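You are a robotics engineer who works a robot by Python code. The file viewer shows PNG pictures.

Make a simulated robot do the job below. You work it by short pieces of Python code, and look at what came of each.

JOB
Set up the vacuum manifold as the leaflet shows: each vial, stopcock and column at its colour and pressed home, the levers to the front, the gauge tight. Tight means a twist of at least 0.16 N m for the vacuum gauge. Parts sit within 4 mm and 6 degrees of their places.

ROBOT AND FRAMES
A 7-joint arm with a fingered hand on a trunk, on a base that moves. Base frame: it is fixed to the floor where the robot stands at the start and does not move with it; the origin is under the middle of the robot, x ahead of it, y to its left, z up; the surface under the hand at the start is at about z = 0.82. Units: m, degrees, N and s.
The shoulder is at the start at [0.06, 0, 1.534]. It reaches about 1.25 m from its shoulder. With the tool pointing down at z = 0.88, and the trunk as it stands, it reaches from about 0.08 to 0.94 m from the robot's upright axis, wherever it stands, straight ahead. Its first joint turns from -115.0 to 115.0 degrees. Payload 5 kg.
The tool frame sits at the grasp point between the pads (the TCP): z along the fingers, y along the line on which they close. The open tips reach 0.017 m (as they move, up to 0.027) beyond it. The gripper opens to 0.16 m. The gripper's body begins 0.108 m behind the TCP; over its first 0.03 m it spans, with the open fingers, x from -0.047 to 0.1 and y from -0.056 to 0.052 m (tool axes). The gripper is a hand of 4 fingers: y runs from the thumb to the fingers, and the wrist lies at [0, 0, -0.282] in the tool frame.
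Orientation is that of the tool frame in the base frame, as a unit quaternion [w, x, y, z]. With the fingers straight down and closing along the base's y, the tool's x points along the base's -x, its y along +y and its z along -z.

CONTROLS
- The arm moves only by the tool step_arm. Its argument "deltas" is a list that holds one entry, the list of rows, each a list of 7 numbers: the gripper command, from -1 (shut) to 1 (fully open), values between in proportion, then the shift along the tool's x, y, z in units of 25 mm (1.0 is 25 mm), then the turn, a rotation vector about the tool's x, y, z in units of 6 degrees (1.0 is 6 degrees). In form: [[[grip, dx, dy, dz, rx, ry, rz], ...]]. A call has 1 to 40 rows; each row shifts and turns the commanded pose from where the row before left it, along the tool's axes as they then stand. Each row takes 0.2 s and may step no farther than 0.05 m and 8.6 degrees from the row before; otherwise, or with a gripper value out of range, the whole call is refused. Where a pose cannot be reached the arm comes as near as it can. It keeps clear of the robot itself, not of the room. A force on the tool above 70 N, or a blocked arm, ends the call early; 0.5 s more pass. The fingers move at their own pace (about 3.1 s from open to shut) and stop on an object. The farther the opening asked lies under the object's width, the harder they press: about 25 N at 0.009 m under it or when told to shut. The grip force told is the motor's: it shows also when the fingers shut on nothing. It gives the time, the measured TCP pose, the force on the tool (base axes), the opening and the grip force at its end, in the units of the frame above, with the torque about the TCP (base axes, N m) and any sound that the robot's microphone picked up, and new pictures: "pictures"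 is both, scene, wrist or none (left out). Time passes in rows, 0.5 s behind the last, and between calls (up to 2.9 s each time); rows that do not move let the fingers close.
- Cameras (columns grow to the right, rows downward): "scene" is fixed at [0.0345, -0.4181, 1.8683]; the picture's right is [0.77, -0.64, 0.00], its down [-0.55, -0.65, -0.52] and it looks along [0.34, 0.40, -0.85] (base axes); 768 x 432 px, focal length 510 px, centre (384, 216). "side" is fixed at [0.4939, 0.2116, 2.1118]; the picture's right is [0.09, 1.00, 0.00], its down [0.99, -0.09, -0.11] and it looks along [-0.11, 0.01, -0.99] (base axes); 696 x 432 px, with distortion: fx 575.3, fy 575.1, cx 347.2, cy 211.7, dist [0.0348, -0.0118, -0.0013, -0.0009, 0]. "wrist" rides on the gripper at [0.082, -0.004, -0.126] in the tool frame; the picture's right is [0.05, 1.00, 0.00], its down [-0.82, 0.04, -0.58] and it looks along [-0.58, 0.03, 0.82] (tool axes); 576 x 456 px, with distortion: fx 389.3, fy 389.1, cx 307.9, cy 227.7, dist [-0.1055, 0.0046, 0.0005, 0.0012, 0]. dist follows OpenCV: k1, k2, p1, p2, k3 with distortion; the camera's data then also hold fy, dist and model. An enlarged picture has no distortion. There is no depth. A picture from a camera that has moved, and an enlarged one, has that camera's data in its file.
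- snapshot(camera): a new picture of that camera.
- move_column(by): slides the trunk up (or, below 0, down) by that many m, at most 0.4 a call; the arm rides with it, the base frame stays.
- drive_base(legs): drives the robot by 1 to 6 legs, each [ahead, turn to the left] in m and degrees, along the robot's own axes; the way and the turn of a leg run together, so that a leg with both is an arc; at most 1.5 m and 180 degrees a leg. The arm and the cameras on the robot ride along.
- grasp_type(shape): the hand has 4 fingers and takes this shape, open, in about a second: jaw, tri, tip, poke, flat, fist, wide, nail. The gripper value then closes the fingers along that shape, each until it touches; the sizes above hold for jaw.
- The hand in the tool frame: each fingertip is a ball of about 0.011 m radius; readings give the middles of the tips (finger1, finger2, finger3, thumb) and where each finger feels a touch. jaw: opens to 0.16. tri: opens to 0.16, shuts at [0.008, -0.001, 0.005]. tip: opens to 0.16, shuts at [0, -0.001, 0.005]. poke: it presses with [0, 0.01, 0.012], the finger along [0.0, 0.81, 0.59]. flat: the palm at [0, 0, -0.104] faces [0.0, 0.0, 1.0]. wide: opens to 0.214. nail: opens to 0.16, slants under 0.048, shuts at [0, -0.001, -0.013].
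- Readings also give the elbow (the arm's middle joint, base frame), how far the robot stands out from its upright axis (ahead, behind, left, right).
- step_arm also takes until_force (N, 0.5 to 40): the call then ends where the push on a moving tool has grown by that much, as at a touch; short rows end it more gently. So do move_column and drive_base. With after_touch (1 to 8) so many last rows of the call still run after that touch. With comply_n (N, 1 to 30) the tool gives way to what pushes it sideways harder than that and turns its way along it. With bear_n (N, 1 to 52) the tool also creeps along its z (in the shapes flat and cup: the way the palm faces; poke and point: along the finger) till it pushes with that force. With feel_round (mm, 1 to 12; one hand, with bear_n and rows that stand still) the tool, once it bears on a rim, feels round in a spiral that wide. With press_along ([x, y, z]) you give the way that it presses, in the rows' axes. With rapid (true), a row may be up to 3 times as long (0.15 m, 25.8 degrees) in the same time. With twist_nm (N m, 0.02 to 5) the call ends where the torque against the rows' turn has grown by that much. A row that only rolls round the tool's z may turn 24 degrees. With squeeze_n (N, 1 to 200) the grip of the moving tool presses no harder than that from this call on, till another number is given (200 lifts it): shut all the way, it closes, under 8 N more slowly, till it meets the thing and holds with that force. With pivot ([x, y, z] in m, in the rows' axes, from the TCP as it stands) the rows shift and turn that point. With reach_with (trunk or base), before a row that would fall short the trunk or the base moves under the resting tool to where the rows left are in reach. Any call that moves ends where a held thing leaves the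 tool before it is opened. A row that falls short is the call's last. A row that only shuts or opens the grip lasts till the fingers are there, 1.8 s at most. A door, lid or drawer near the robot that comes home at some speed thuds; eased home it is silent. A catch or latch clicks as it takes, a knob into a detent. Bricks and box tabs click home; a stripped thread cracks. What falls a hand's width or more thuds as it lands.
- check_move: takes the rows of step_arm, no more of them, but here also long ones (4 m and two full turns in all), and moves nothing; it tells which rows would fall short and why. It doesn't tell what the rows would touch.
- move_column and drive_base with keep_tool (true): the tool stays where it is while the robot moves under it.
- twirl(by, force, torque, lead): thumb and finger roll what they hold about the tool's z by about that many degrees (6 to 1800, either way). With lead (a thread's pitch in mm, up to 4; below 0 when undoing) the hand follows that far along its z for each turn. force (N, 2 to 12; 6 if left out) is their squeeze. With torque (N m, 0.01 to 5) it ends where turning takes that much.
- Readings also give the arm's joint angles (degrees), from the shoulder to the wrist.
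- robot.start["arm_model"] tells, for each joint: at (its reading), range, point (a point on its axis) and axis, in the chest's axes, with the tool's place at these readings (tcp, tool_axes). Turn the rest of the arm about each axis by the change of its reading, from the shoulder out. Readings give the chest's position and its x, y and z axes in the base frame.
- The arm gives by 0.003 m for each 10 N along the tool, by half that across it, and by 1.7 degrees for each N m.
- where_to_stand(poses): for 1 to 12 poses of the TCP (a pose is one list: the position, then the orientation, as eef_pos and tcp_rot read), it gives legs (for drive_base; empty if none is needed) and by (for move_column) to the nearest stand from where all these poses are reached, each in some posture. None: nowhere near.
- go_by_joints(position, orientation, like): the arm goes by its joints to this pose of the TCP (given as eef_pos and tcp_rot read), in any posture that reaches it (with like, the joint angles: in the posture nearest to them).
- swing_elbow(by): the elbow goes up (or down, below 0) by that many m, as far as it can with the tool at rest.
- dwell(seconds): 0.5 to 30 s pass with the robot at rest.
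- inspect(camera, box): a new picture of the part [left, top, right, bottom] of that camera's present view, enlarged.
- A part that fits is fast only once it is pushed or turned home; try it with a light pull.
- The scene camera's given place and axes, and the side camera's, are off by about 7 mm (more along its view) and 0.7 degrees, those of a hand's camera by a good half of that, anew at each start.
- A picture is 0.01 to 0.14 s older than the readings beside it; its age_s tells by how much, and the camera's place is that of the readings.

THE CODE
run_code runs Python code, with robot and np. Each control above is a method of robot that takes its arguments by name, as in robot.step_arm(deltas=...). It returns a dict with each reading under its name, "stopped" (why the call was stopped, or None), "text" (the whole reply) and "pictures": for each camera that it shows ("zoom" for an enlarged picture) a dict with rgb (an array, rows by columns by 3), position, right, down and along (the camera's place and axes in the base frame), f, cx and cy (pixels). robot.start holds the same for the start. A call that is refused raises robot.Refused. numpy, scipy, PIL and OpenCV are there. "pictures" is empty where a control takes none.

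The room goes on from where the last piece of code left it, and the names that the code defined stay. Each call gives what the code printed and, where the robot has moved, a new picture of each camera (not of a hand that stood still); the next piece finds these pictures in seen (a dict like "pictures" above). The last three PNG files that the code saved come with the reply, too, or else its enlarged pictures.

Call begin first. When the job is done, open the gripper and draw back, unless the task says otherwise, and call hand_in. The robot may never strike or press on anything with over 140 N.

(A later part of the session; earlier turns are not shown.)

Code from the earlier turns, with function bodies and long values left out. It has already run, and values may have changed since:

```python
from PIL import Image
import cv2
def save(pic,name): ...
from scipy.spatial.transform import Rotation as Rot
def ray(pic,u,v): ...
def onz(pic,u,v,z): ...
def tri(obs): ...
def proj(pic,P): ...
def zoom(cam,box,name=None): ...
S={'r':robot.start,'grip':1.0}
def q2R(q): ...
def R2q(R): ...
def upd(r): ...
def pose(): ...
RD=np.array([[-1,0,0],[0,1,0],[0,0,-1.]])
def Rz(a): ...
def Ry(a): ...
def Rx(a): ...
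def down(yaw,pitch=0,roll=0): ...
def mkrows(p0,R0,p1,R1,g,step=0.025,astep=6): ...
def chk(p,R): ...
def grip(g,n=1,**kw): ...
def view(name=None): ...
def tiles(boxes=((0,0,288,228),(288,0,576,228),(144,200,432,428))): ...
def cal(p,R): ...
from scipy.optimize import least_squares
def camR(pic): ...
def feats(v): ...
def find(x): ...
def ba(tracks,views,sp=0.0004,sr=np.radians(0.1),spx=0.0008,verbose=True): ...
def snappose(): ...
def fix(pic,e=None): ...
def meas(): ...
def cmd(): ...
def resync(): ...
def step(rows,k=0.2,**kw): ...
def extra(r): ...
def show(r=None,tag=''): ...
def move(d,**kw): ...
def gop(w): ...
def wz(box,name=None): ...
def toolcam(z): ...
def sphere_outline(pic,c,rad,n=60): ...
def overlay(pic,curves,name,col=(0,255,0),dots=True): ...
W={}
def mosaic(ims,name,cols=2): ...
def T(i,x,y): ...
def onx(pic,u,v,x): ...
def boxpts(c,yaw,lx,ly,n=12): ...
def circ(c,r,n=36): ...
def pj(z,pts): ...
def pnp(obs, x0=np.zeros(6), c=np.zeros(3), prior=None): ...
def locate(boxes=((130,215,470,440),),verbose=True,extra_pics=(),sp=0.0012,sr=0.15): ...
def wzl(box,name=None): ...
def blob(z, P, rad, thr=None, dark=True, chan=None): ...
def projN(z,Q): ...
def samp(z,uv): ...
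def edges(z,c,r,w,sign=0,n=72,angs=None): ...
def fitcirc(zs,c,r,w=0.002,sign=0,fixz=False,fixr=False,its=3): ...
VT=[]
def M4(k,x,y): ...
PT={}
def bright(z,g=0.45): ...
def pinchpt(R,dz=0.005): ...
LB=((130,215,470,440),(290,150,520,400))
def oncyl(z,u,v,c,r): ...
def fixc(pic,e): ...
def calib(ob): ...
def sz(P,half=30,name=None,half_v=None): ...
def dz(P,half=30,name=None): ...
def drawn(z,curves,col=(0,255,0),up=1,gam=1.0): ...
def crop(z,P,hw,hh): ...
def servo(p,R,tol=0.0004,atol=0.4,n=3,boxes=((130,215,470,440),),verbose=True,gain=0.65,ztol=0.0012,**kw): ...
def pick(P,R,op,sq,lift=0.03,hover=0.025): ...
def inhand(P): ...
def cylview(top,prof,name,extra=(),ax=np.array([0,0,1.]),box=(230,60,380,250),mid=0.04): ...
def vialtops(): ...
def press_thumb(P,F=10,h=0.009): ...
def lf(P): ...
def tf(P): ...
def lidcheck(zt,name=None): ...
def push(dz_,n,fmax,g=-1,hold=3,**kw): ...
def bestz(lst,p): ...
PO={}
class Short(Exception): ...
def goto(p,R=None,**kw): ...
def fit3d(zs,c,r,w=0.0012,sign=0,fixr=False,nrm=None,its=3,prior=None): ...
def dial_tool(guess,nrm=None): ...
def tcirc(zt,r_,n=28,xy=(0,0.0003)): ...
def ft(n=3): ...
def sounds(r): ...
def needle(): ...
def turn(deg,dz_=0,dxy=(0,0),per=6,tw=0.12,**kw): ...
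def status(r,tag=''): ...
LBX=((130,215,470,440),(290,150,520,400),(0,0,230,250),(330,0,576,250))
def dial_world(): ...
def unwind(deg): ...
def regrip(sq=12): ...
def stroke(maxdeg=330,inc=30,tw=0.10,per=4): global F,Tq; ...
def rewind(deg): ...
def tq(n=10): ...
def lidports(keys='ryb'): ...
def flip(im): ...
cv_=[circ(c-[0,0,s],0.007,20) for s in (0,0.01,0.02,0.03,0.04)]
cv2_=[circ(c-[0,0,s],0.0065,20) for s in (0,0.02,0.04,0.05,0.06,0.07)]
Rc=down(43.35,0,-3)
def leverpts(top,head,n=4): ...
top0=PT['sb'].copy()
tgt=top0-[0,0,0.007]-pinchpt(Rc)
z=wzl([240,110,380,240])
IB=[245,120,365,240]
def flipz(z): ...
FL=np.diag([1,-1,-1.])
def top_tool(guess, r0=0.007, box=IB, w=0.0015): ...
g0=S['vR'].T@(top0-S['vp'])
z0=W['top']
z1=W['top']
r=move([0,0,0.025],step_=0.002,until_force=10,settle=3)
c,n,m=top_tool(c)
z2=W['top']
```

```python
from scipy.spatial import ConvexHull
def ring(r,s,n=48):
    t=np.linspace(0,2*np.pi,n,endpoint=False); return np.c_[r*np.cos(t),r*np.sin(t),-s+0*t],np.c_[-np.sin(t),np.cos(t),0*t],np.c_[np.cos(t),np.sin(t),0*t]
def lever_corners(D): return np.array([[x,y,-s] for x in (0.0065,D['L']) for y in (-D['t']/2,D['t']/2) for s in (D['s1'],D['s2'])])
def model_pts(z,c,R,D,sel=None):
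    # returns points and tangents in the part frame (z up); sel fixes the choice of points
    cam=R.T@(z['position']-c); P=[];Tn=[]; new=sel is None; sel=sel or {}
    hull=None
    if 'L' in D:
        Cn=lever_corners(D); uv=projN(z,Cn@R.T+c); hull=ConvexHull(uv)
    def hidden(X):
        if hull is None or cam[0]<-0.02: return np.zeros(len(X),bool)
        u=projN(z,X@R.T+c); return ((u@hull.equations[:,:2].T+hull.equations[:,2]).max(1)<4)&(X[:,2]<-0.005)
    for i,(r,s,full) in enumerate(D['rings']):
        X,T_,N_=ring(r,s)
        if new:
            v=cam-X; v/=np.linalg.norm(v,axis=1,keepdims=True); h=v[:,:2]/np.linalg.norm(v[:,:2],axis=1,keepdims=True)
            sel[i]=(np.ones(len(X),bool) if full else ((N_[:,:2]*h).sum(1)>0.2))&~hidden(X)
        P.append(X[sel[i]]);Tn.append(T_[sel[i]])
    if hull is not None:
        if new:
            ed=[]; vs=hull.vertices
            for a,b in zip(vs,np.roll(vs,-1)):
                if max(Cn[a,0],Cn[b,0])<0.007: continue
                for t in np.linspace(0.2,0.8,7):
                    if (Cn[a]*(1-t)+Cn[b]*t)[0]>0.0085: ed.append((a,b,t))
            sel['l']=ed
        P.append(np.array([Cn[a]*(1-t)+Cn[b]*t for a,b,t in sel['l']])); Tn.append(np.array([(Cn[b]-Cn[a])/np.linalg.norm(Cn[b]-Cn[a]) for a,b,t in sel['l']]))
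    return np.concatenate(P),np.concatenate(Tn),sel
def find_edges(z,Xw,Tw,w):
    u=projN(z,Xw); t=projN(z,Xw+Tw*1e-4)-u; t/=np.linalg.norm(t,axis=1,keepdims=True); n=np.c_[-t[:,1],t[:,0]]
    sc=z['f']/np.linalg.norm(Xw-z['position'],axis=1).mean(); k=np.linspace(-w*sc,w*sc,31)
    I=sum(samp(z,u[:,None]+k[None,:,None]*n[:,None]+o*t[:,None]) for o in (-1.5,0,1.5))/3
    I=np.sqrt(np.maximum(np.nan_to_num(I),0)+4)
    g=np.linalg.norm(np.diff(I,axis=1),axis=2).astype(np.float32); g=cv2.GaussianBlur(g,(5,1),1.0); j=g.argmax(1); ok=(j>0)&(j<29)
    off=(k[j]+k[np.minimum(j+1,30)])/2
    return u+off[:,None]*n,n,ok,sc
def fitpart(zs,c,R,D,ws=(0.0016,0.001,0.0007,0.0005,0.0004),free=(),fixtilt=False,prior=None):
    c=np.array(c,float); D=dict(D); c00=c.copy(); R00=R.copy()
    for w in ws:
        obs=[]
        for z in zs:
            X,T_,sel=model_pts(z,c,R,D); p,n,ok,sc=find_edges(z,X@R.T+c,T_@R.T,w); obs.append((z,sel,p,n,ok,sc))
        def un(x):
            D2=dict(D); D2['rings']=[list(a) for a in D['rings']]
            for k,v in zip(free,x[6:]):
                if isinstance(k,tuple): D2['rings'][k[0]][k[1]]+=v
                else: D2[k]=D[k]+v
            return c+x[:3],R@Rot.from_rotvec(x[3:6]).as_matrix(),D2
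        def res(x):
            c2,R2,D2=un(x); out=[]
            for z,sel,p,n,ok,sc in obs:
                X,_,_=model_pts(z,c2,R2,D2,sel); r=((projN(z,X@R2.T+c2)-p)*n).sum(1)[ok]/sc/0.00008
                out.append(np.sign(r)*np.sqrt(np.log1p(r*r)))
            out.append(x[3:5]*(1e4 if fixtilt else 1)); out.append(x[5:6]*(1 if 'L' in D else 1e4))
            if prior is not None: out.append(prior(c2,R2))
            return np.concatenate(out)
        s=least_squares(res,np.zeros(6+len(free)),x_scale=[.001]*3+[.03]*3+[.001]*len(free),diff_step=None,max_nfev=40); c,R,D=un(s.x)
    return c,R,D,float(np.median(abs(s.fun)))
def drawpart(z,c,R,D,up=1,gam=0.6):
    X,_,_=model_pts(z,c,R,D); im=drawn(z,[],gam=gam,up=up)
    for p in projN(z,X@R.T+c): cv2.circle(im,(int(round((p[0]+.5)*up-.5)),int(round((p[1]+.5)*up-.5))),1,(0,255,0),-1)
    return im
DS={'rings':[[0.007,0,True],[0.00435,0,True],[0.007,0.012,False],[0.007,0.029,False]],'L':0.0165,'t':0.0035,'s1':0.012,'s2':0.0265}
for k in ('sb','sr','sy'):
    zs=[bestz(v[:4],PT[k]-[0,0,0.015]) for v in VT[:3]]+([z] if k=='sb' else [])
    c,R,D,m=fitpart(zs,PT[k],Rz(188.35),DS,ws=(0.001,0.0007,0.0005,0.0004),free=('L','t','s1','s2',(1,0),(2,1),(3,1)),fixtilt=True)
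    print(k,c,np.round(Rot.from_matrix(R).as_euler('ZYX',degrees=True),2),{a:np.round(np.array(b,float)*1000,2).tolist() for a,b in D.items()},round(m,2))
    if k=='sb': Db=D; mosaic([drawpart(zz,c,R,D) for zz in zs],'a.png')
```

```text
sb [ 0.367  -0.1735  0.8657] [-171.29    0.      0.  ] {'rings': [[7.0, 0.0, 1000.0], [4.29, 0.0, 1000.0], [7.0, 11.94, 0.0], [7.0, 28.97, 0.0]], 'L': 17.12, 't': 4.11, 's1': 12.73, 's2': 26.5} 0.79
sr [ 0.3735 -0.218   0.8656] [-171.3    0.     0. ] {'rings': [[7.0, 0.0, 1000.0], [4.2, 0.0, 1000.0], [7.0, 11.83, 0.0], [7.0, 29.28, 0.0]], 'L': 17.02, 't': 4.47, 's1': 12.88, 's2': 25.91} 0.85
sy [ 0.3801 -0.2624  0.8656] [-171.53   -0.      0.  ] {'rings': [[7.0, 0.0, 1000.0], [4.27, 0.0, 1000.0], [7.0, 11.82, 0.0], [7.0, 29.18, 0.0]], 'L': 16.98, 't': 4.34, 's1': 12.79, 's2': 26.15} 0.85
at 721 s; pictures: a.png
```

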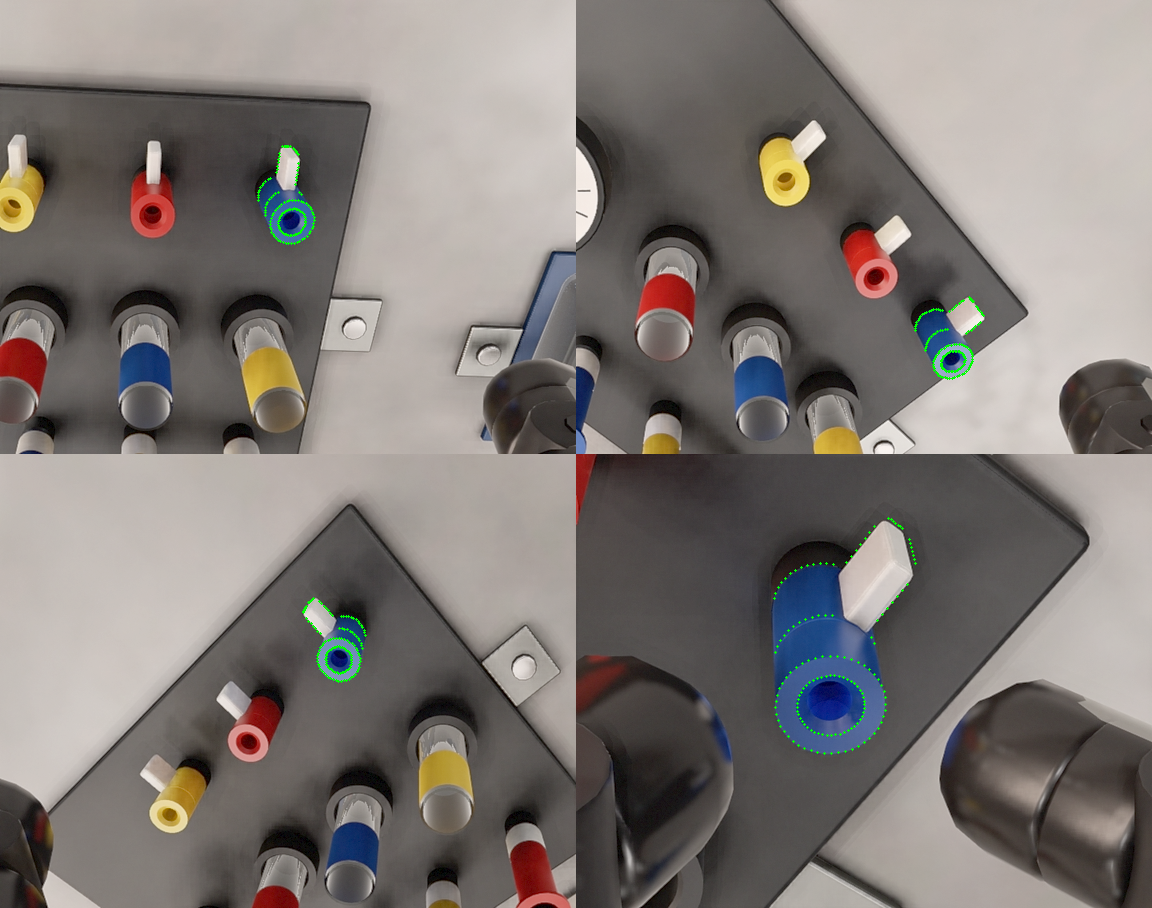

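```python
Rh=S['cR']; R0_=Rh.T@Rz(188.6)
DS0=dict(Db); DS0['rings']=[[0.007,0,True],[0.00428,0,True],[0.007,0.0119,False],[0.007,0.0291,False]]; DS0['L']=0.0167
pri=lambda c2,R2: Rot.from_matrix(R0_.T@R2).as_rotvec()*3000
c0,Rr,DS1,m=fitpart([z0],[0,0,-0.0025],R0_,DS0,free=('L','t','s2'),prior=pri); print(c0,DS1,m)
def rep(c,R,Rh=None,tipd=0.037):
    Rh=S['cR'] if Rh is None else Rh; Rw=Rh@R
    print('top(tool)',np.round(c*1000,2),'tip(tool)',np.round((c-R[:,2]*tipd)*1000,2),'lean deg(base)',np.round(np.degrees(Rw[:2,2]),2),'heading',round(np.degrees(np.arctan2(Rw[1,0],Rw[0,0]))%360,1))
ims=[]
c,R=c0,Rr
for zz in (z0,z1,z2):
    best=None
    for dyaw in (0,5,-5):
        o=fitpart([zz],c,R@Rz(dyaw),DS1)
        if best is None or o[3]<best[3]: best=o
    c,R,_,m=best; rep(c,R); print(m); ims.append(drawpart(zz,c,R,DS1))
mosaic(ims,'a.png'); IH=(c,R)
```

```text
[-0.0003  0.0006 -0.0015] {'rings': [[0.007, 0, True], [0.00428, 0, True], [0.007, 0.0119, False], [0.007, 0.0291, False]], 'L': np.float64(0.01675425384250378), 't': np.float64(0.0035970713469898508), 's1': np.float64(0.012726754563295094), 's2': np.float64(0.026814683876681646)} 0.5318815056170416
top(tool) [ 0.01  0.61 -1.92] tip(tool) [-0.33 -1.38 35.03] lean deg(base) [-0.3  -0.29] heading 188.5
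0.5271050888202786
top(tool) [-0.06  0.52 -2.62] tip(tool) [-0.57 -1.98 34.29] lean deg(base) [-1.02  0.09] heading 197.2
0.5956055881360666
top(tool) [-0.09  0.51 -2.59] tip(tool) [-0.57 -1.95 34.33] lean deg(base) [-0.95  0.07] heading 197.3
0.5879113664137195
at 721 s; pictures: a.png
```

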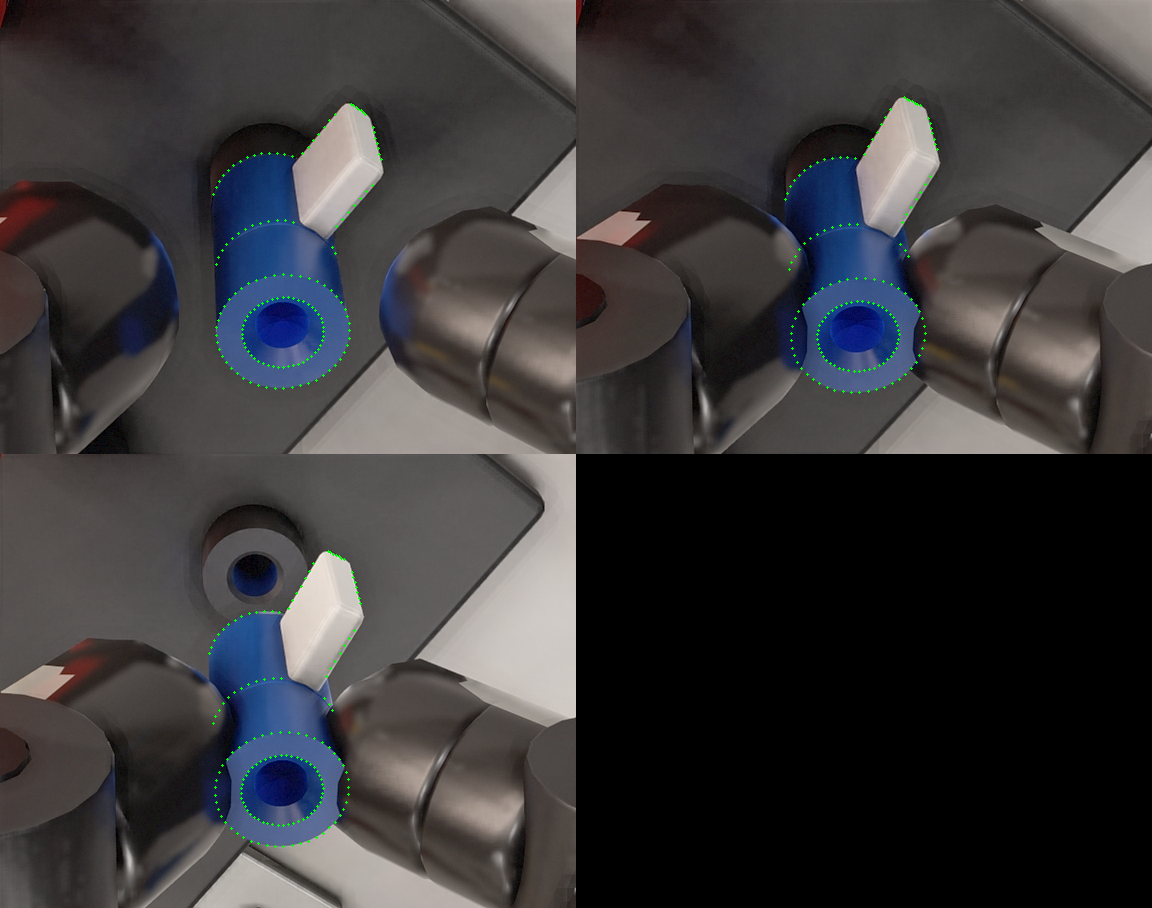

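```python
HEAD=187.9
def place_pose(IH,P,s,head=HEAD):
    # hand pose that puts the point s below the part's top at P, the part upright
    c,R=IH; Rh=Rz(head)@R.T
    return np.array(P)-Rh@(c-R[:,2]*s),Rh
def meas_part(D,IH,box=IB,tipd=0.037,name=None):
    z=toolcam(wz(box)); c,R,_,m=fitpart([z],IH[0],IH[1],D,ws=(0.001,0.0007,0.0005,0.0004)); W['top']=z
    if name: Image.fromarray(drawpart(z,c,R,D,up=2)).save(name)
    return (c,R),m
move([0,0,0.13],step_=0.015,quiet=True)
p,Rh=place_pose(IH,PO['b']+[0,0,0.045],0.037); print(p,Rot.from_matrix(Rh@RD.T).as_euler('ZYX',degrees=True))
goto([0.37,-0.08,1.05],Rh,step_=0.02,quiet=True)
goto([p[0],p[1],1.05],Rh,step_=0.02,quiet=True)
goto(p,Rh,step_=0.01,settle=3); locate(boxes=LB)
z=wzl([245,80,365,200]); print(fitcirc([z],PO['b'],0.007,w=0.0012,fixz=True),PO['b']); save(z,'b.png')
p,Rh=place_pose(IH,PO['b']+[0,0,0.006],0.037)
goto(p,Rh,step_=0.006,settle=3); servo(p,Rh,boxes=LB,n=3)
IH2,m=meas_part(DS1,IH,name='a.png'); rep(*IH2,S['vR']); print(m,'tip',S['vp']+S['vR']@(IH2[0]-IH2[1][:,2]*0.037))
sz(PO['b']+[0,0,0.015],22,'c.png');
```

```text
[0.3992 0.0528 1.025 ] [34.0903  0.7439  3.8033]
 t 728.3 p [0.3993, 0.0544, 1.0245] ypr [34.1  0.5  3.8] err [ 0.1  1.6 -0.5] F [-0.03, 0.11, -0.07] T [-0.03, 0.03, 0.02] op 0.0092 ff 14.9 stop None touch: [-, [0.0011, 0.0053, 0.0044], -, [-0.0013, -0.0073, 0.0044]]
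locate n 70 inl 70 med 0.33 drot [-0.01  0.05 -0.02] tcp [0.3989 0.0531 1.0253] vs cmd [-0.4 -0.1  0.4]
(array([0.3991, 0.053 , 0.9456]), np.float64(0.006977614304784412), 0.017708661886235884, 55) [0.3991 0.0531 0.9456]
 t 730.4 p [0.3994, 0.0521, 0.9853] ypr [34.1  0.5  3.8] err [ 0.2 -0.7 -0.7] F [-0.15, -0.06, -0.36] T [-0.02, -0.01, 0.02] op 0.0092 ff 15.2 stop None touch: [-, [0.0008, 0.0059, 0.0045], -, [-0.0012, -0.0068, 0.0045]]
  servo [ 0.64  0.94 -0.32] [-0.07  0.1  -0.01]
  servo [-0.2  -0.12 -0.13] [-0.07  0.09 -0.04]
top(tool) [-0.44  0.48 -2.15] tip(tool) [-0.67 -2.01 34.77] lean deg(base) [0.2  0.19] heading 188.5
0.7412872491650155 tip [0.3995 0.0533 0.9513]
at 731 s; pictures: scene, wrist, side, b.png, a.png, c.png
```

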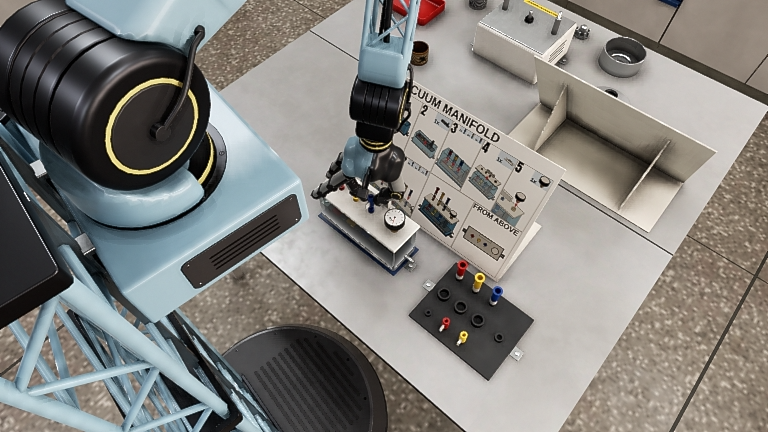

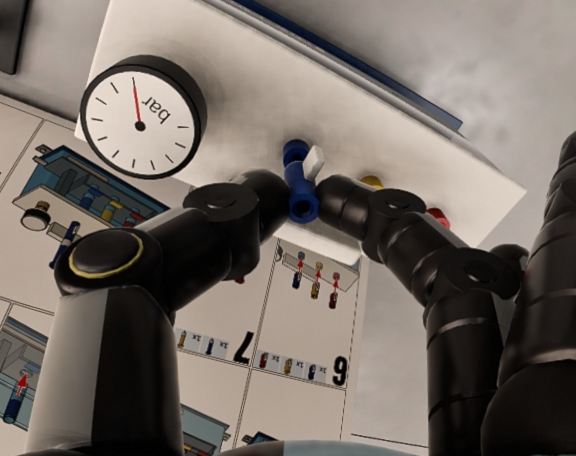

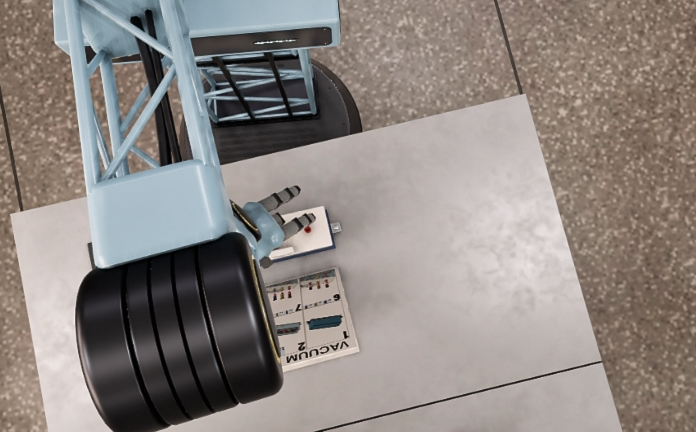

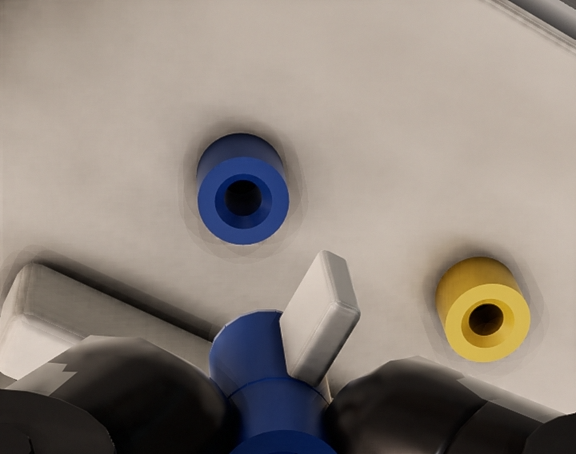

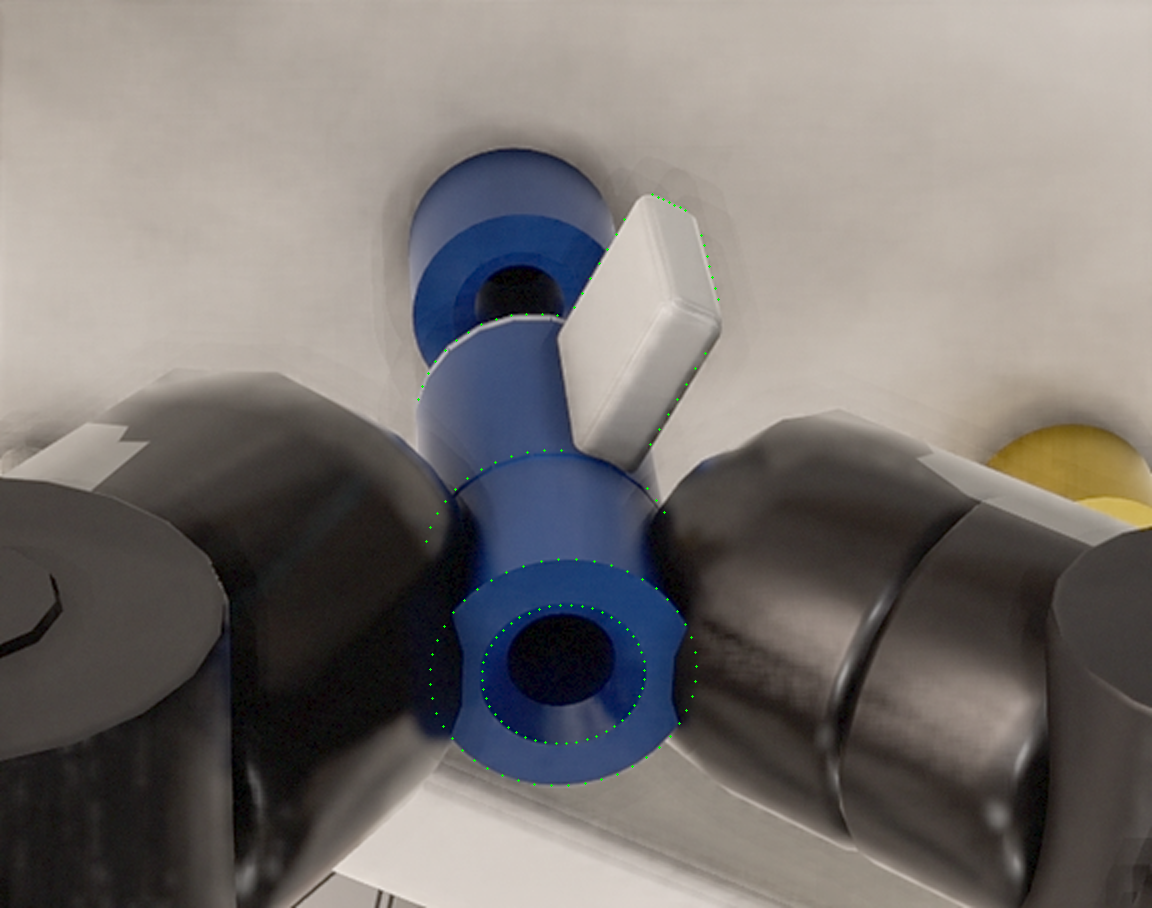

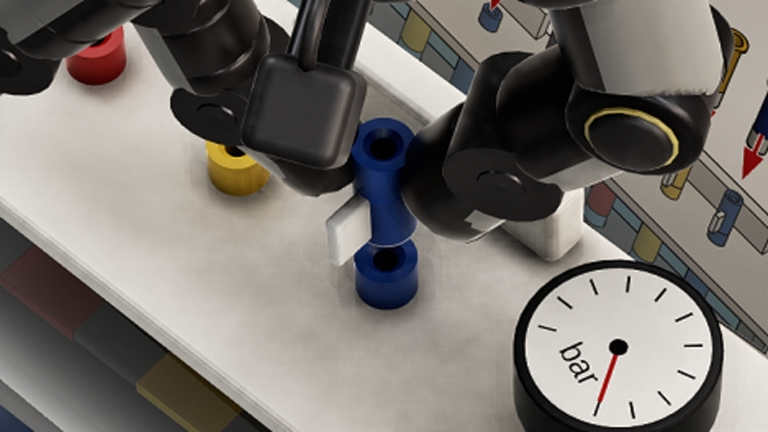

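```python
def state(D,IH,name=None,box=IB):
    locate(boxes=LB,verbose=False); IH2,m=meas_part(D,IH,name=name,box=box); Rw=S['vR']@IH2[1]; top=S['vp']+S['vR']@IH2[0]
    print('top',np.round(top*1000,2),'in hand',np.round(IH2[0]*1000,1),'lean',np.round(np.degrees(Rw[:2,2]),1),'heading',round(np.degrees(np.arctan2(Rw[1,0],Rw[0,0]))%360,1),'fit',round(m,2)); return IH2,top
r=move([-0.0002,-0.0001,-0.014],step_=0.0008,until_force=3,settle=2); print(sounds(r))
IH2,top=state(DS1,IH2,'a.png')
```

```text
t 735.3 p [0.399, 0.052, 0.9718] ypr [34.1  0.5  3.8] err [-0.2 -0.8 -0.3] F [0.14, 0.0, -0.22] T [0.0, 0.01, -0.06] op 0.0092 ff 14.7 stop None touch: [-, [-0.0001, 0.0063, 0.0051], -, [-0.0006, -0.0063, 0.0049]]

top [399.11  52.47 974.58] in hand [-0.4  0.5 -2.2] lean [-0.1 -0.6] heading 189.2 fit 0.71
at 735 s; pictures: scene, wrist, side, a.png
```

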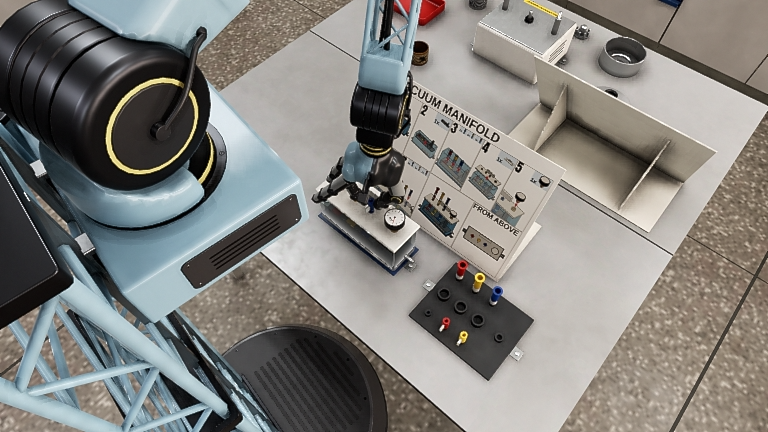

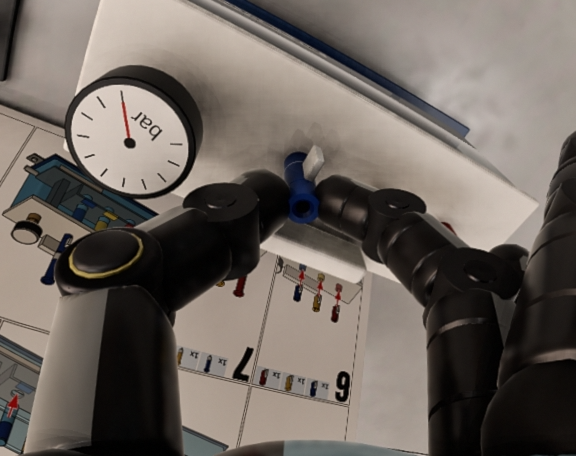

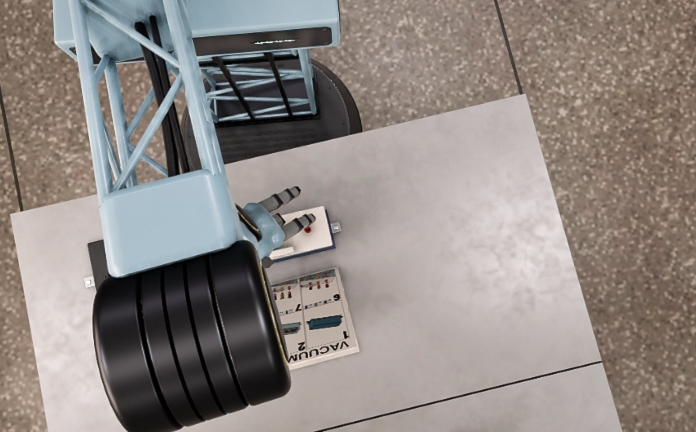

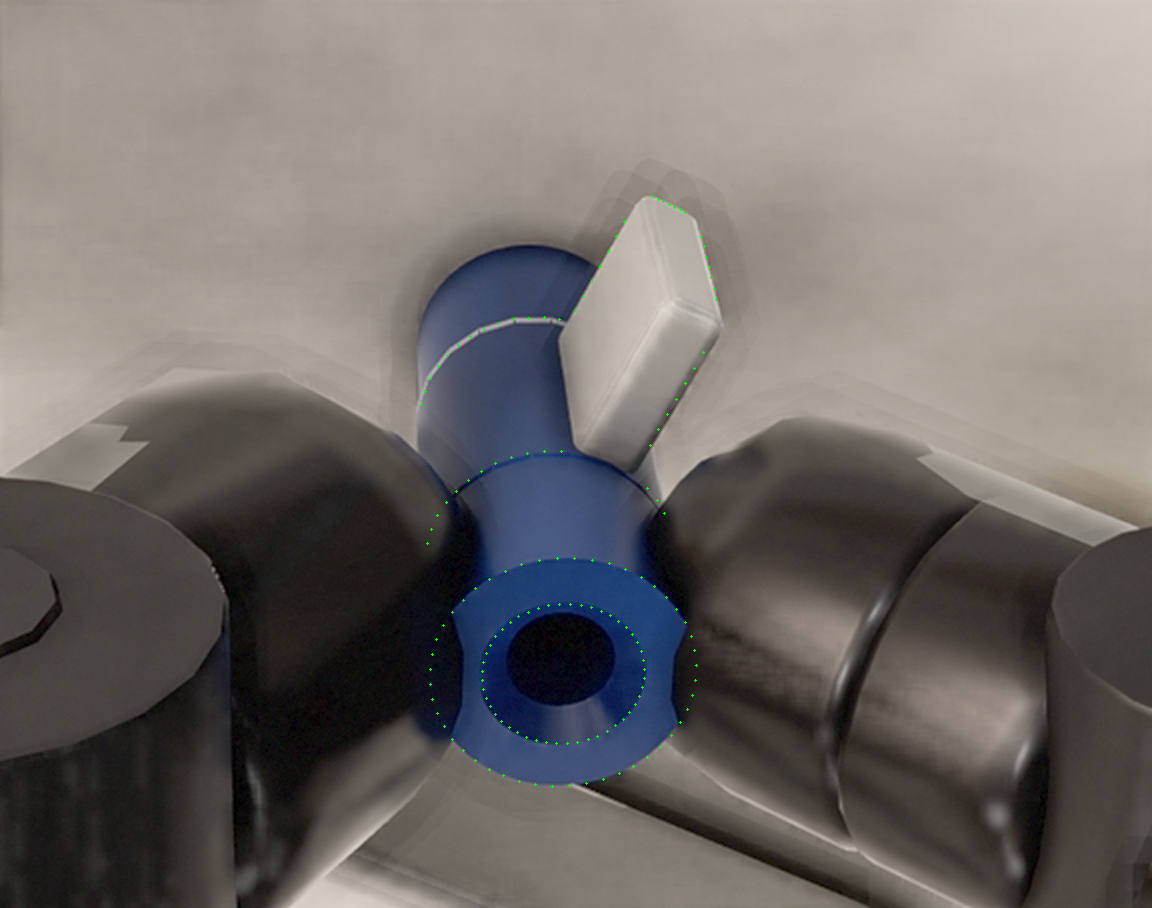

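```python
r=push(-0.0006,14,14,squeeze_n=22)
print(r['text'])
IH2,top=state(DS1,IH2,'a.png')
```

```text
cmd z 0.9714 z 0.9713 F [0.19, 0.44, 2.39] T [0.06, 0.0, -0.03]  heard: snap
  cmd z 0.9708 z 0.9713 F [0.1, 0.64, 2.28] T [0.03, 0.0, 0.0]  
  cmd z 0.9702 z 0.9712 F [0.01, 0.05, 3.22] T [-0.01, 0.03, -0.01]  
  cmd z 0.9696 z 0.971 F [-0.04, 0.0, 6.05] T [0.03, 0.0, 0.0]  
  cmd z 0.969 z 0.9709 F [0.35, -0.15, 6.74] T [-0.04, 0.0, -0.05]  
  cmd z 0.9684 z 0.9707 F [0.63, 0.09, 9.1] T [0.03, 0.03, -0.04]  
  cmd z 0.9678 z 0.9699 F [0.7, 0.39, 9.59] T [0.02, 0.0, 0.01]  
  cmd z 0.9672 z 0.9697 F [0.6, -0.14, 12.24] T [0.04, -0.01, 0.01]  
  cmd z 0.9666 z 0.9696 F [0.86, 0.55, 13.03] T [0.04, -0.01, -0.02]  
  cmd z 0.966 z 0.9703 F [0.68, 0.06, 14.84] T [0.03, 0.0, -0.03]  
time_s: 744.3
eef_pos: [0.399, 0.0541, 0.9703]
tcp_rot: [-0.014, -0.293, 0.956, 0.03]
force: [1.2, 0.4, 15.5]
mean force: [0.68, 0.06, 14.84]
wrist_torque: [0.03, 0.0, -0.03]
opening: 0.0097
finger_force: 21.6
shape: tip
fingertips: [[0.0303, 0.1078, -0.0012], [-0.0007, 0.014, 0.0055], [-0.0304, 0.0969, 0.0038], [0.0, -0.0164, 0.0037]]
touch: [-, [-0.0003, 0.0073, 0.0065], -, [0.0002, -0.0072, 0.0041]]
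joint angles: [-13.1, 66.1, -6.1, 134.4, -26.6, -20.3, -88.6]
elbow: [0.5204, 0.1042, 1.6975]
joints allow a turn about the tool's z of: [360.0, -150.0]
trunk travel left (down, up): [-0.889, 0.101]
robot x, y, heading: [-0.0012, 0.0001, 0.1]
stands out: [0.604, 0.31, 0.35, 0.35]
chest position: [-0.0012, 0.0002, 1.5329]
chest axes: [[1.0, 0.0, 0.0003], [0.0, 1.0, -0.0001], [-0.0003, 0.0001, 1.0]]
top [399.01  53.13 974.7 ] in hand [-0.4  1.1 -4.1] lean [-0.2 -0.1] heading 188.5 fit 0.59
at 744 s; pictures: scene, wrist, side, a.png
```

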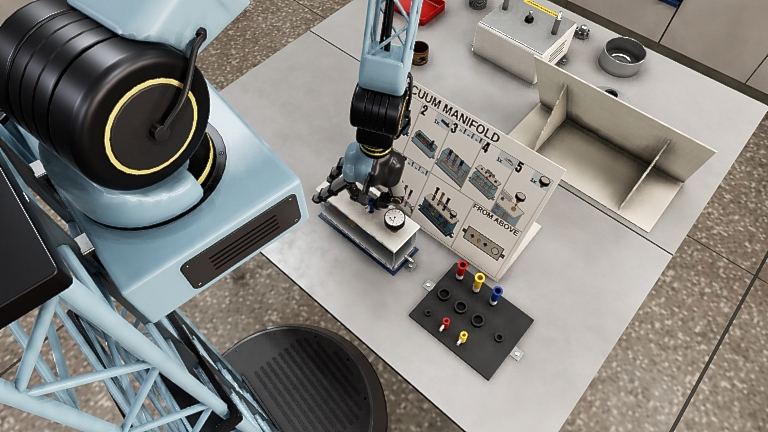

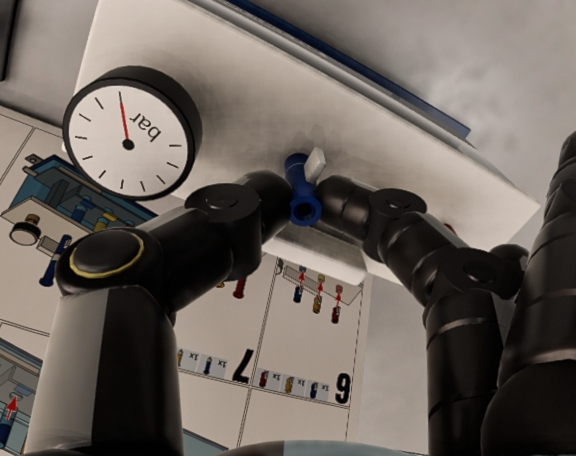

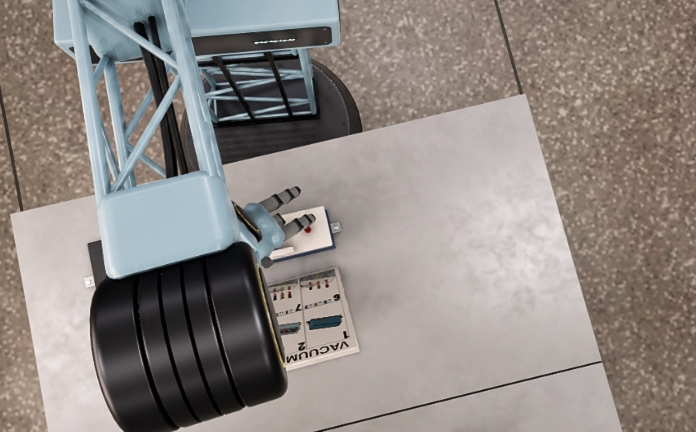

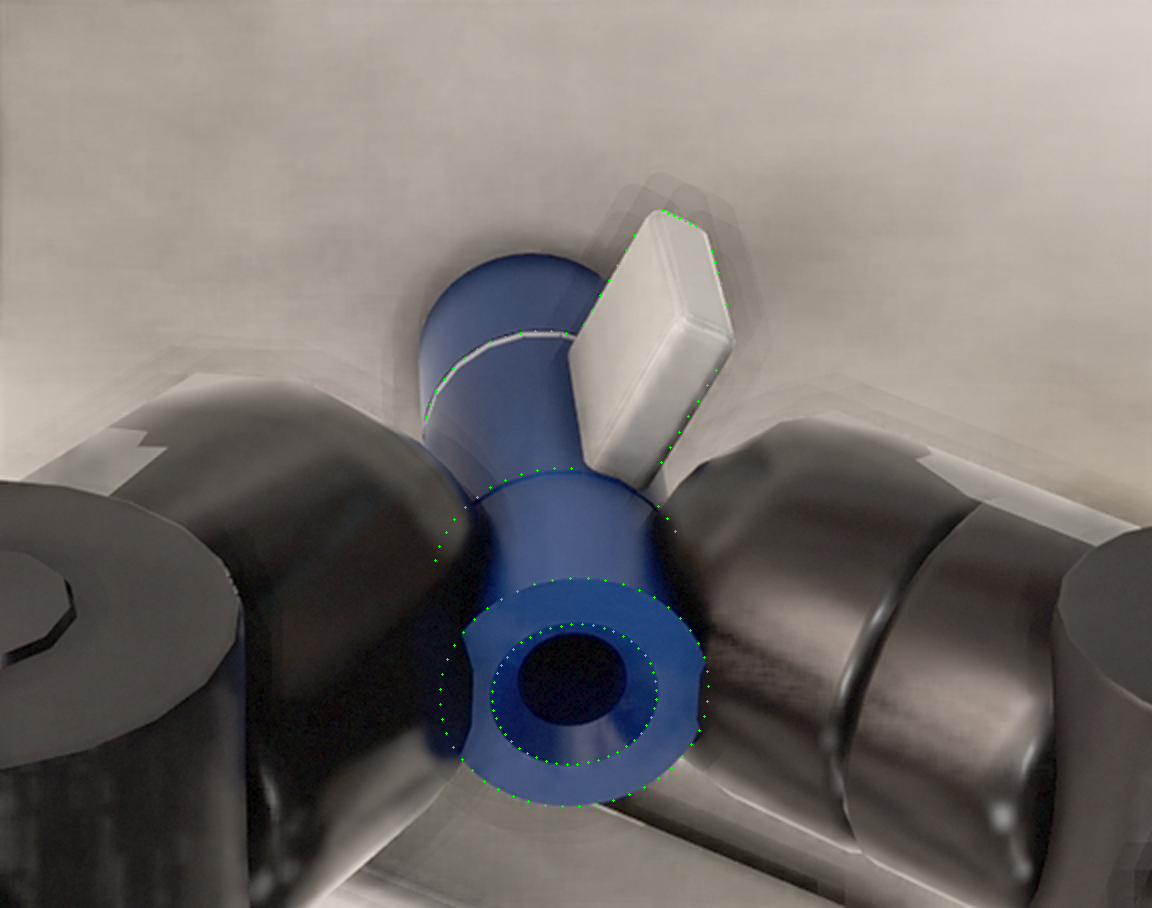

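```python
def pulltest(D,IH,box=IB):
    push(0.0012,6,-5)
    push(0.0004,10,1.0)
    return state(D,IH,box=box)
IH2,top=pulltest(DS1,IH2)
def letgo(op=0.022,up=0.04):
    push(-0.0004,2,-0.3)
    grip(-1,3,squeeze_n=4)
    r=grip(gop(op),3); show(r)
    r=move([0,0,up],step_=0.005,until_force=3,settle=2)
letgo()
```

```text
cmd z 0.9672 z 0.9704 F [0.35, -0.25, 13.03] T [0.0, 0.02, -0.02]  
  cmd z 0.9684 z 0.9707 F [0.78, -0.25, 9.24] T [0.0, 0.02, -0.02]  
  cmd z 0.9696 z 0.972 F [0.25, -0.16, 6.13] T [0.01, 0.02, -0.03]  
  cmd z 0.9708 z 0.9723 F [-0.17, -0.61, 3.21] T [0.02, 0.02, -0.02]  
  cmd z 0.9712 z 0.9723 F [-0.18, -0.4, 3.4] T [0.01, 0.03, -0.02]  
  cmd z 0.9716 z 0.9713 F [-0.25, -0.5, 0.62] T [0.01, -0.01, -0.04]  
  cmd z 0.972 z 0.9713 F [-0.45, -0.27, 1.14] T [0.04, 0.01, -0.01]  
  cmd z 0.9724 z 0.9716 F [0.16, 0.18, -1.71] T [0.01, -0.01, -0.03]  
top [399.38  53.35 975.21] in hand [-0.3  0.6 -2.7] lean [-0.1 -0.1] heading 189.5 fit 0.63
  cmd z 0.972 z 0.9715 F [0.32, -0.63, -0.74] T [0.03, 0.04, 0.02]  
  cmd z 0.9716 z 0.9715 F [-0.09, -0.4, -0.14] T [-0.01, 0.04, 0.03]  
 t 756.0 p [0.3992, 0.0538, 0.9711] ypr [34.1  0.5  3.8] err [ 0.   1.1 -0.5] F [0.38, 0.43, 1.1] T [0.05, -0.02, 0.01] op 0.0216 ff 0.1 stop None 
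 t 758.2 p [0.399, 0.0525, 1.0114] ypr [34.1  0.5  3.8] err [-0.2 -0.2 -0.2] F [0.16, -0.1, 0.22] T [0.0, 0.03, -0.02] op 0.0216 ff 0.1 stop None
at 758 s; pictures: scene, wrist, side, 1159_zoom.png, 1160_zoom.png, 1161_zoom.png
```

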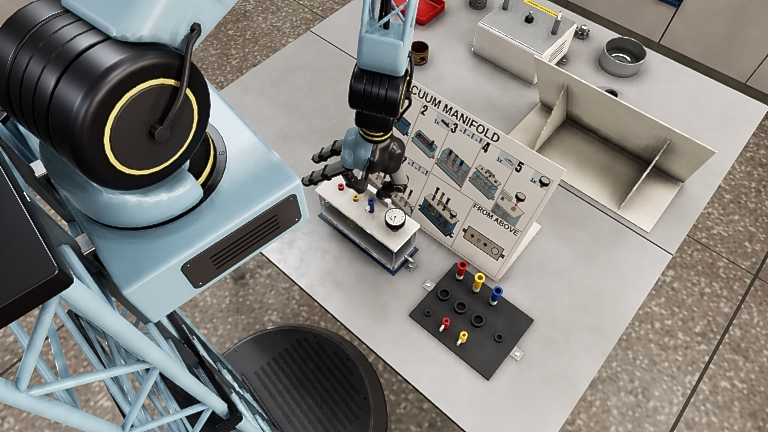

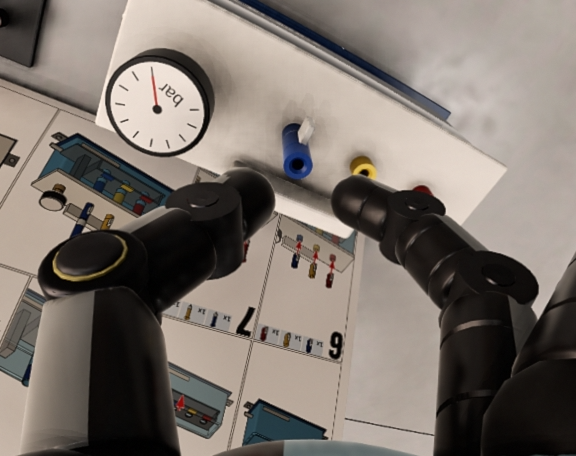

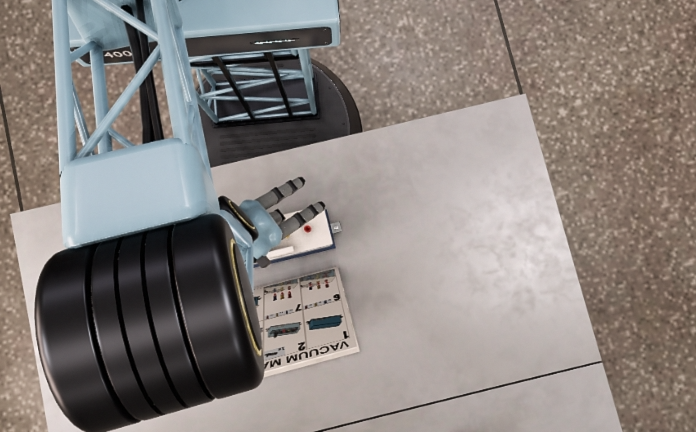

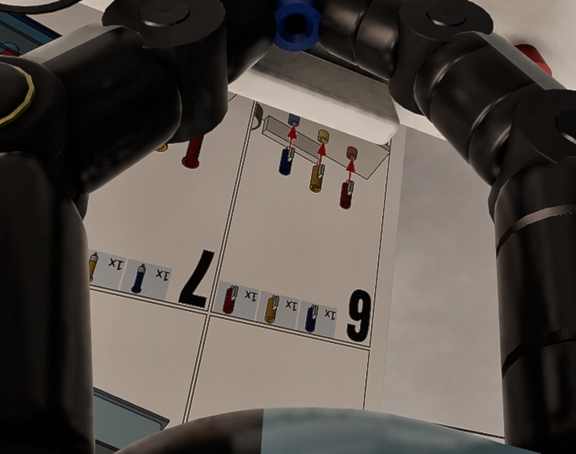

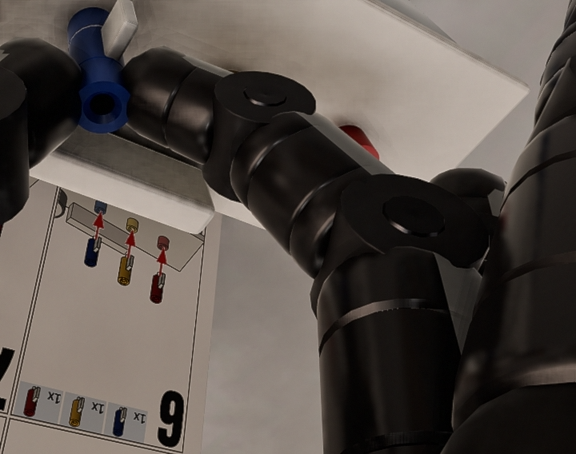

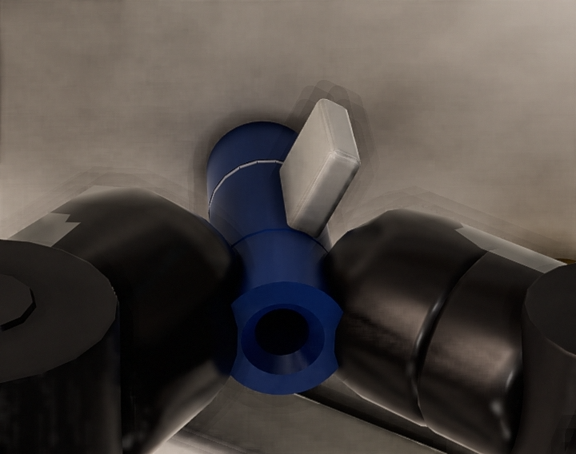

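```python
def multi_fit(z,c,R,D,yaws=(0,5,10,-5)):
    return min((fitpart([z],c,R@Rz(a),D) for a in yaws),key=lambda o:o[3])
def pick_sc(key):
    top0=PT[key].copy(); tgt=top0-[0,0,0.007]-pinchpt(Rc)
    goto([S['cp'][0],S['cp'][1],1.05],quiet=True)
    goto([tgt[0],tgt[1],1.04],Rc,g=gop(0.024),quiet=True)
    goto(tgt+[0,0,0.06],Rc,quiet=True)
    goto(tgt+[0,0,0.022],Rc,step_=0.01,settle=3,quiet=True)
    servo(tgt+[0,0,0.022],Rc,boxes=LB,n=2)
    r=goto(tgt,Rc,g=gop(0.022),step_=0.004,until_force=2.5,settle=3)
    if r['stopped']: raise Short('touch')
    z0=toolcam(wz(IB)); c,R,_,m=multi_fit(z0,[0,0,-0.002],S['cR'].T@Rz(188.6),DS1,(0,)); rep(c,R); print(m)
    if abs(c[0])>0.0007 or abs(c[1]-0.0004)>0.0009:
        d=S['cR']@np.array([c[0],c[1]-0.0004,0]); step(mkrows(*cmd(),S['cp']+0.8*d,S['cR'],S['grip'])+[[S['grip'],0,0,0,0,0,0]]*2,k=0)
        z0=toolcam(wz(IB)); c,R,_,m=multi_fit(z0,[0,0,-0.002],S['cR'].T@Rz(188.6),DS1,(0,)); rep(c,R); print(m)
    r=grip(-1,8,squeeze_n=15); show(r)
    r=move([0,0,0.025],step_=0.002,until_force=10,settle=3)
    z2=toolcam(wz(IB)); c2,R2,_,m=multi_fit(z2,c,R,DS1); rep(c2,R2); print(m)
    mosaic([drawpart(z0,c,R,DS1),drawpart(z2,c2,R2,DS1)],'b.png')
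    return c2,R2
def hover_sc(IH,k):
    move([0,0,1.05-S['cp'][2]],step_=0.015,quiet=True)
    p,Rh=place_pose(IH,PO[k]+[0,0,0.045],0.037); print('hand ypr',Rot.from_matrix(Rh@RD.T).as_euler('ZYX',degrees=True))
    goto([0.37,-0.08,1.055],Rh,step_=0.02,quiet=True)
    goto([p[0],p[1],1.055],Rh,step_=0.02,quiet=True)
    goto(p,Rh,step_=0.01,settle=3,quiet=True); locate(boxes=LB)
    z=wzl([245,80,365,200]); c,r_,m,n=fitcirc([z],[*PO[k][:2],0.9457],0.007,w=0.0015,fixz=True); print('port',c,r_,m,PO[k]); P=c if m<0.08 else PO[k]
    p,Rh=place_pose(IH,P+[0,0,0.005],0.037)
    goto(p,Rh,step_=0.006,settle=3,quiet=True); servo(p,Rh,boxes=LB,n=3)
    IH2,m=meas_part(DS1,IH,name='a.png'); rep(*IH2,S['vR']); tip=S['vp']+S['vR']@(IH2[0]-IH2[1][:,2]*0.037); print(m,'tip-port',np.round((tip-P)*1000,2))
    return IH2,P,tip
IH=pick_sc('sy')
IH2,P,tip=hover_sc(IH,'y')
```

```text
servo [ 0.84  0.47 -0.32] [ 0.12 -0.    0.06]
  servo [ 0.04 -0.47 -0.35] [ 0.13 -0.05  0.06]
  servo [ 0.09 -0.48 -0.3 ] [ 0.09 -0.07  0.08]
 t 768.3 p [0.3796, -0.2636, 0.8635] ypr [43.3  0.2  3. ] err [-0.6 -1.1 -0. ] F [-0.33, -0.21, -0.27] T [0.03, 0.0, -0.03] op 0.0218 ff 0.1 stop None 
top(tool) [-0.46  1.43 -1.31] tip(tool) [-0.67 -0.4  35.65] lean deg(base) [-0.1  -0.33] heading 188.9
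0.4571413606537007
top(tool) [ 0.41  0.43 -1.42] tip(tool) [ 0.22 -1.39 35.54] lean deg(base) [-0.06 -0.3 ] heading 188.8
0.4693208527287224
 t 771.6 p [0.3801, -0.261, 0.864] ypr [43.3  0.2  3. ] err [0.3 0.9 0.4] F [-0.03, -0.15, -0.01] T [0.0, 0.03, -0.01] op 0.0098 ff 14.9 stop None touch: [-, [0.0007, 0.0062, 0.0056], -, [-0.0011, -0.007, 0.0039]]
 t 775.0 p [0.3804, -0.2627, 0.8878] ypr [43.3  0.2  3. ] err [ 0.6 -0.8 -0.8] F [0.09, 0.22, -0.32] T [0.02, -0.02, 0.04] op 0.0098 ff 15.0 stop None touch: [-, [0.001, 0.0061, 0.005], -, [-0.0008, -0.0075, 0.004]]
top(tool) [ 0.47  0.82 -2.63] tip(tool) [-0.14 -1.46 34.3 ] lean deg(base) [-1.01 -0.23] heading 197.4
0.5314819481679334
hand ypr [33.8157  0.947   3.5305]
locate n 19 inl 19 med 0.25 drot [-0.02 -0.06 -0.13] tcp [0.3936 0.0974 1.0256] vs cmd [-0.2 -0.1  0.9]
port [0.3923 0.0979 0.9457] 0.006998975834128463 0.019575978758124002 [0.3931 0.0977 0.9455]
  servo [-0.26  0.34 -0.03] [-0.11  0.02 -0.01]
  servo [-0.1   0.35 -0.11] [-0.1   0.02 -0.03]
top(tool) [-0.02  1.   -2.08] tip(tool) [-0.49 -1.58 34.83] lean deg(base) [-0.09  0.41] heading 188.6
0.6867210747350369 tip-port [ 0.44 -0.17  4.57]
at 787 s; pictures: scene, wrist, side, b.png, a.png
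```

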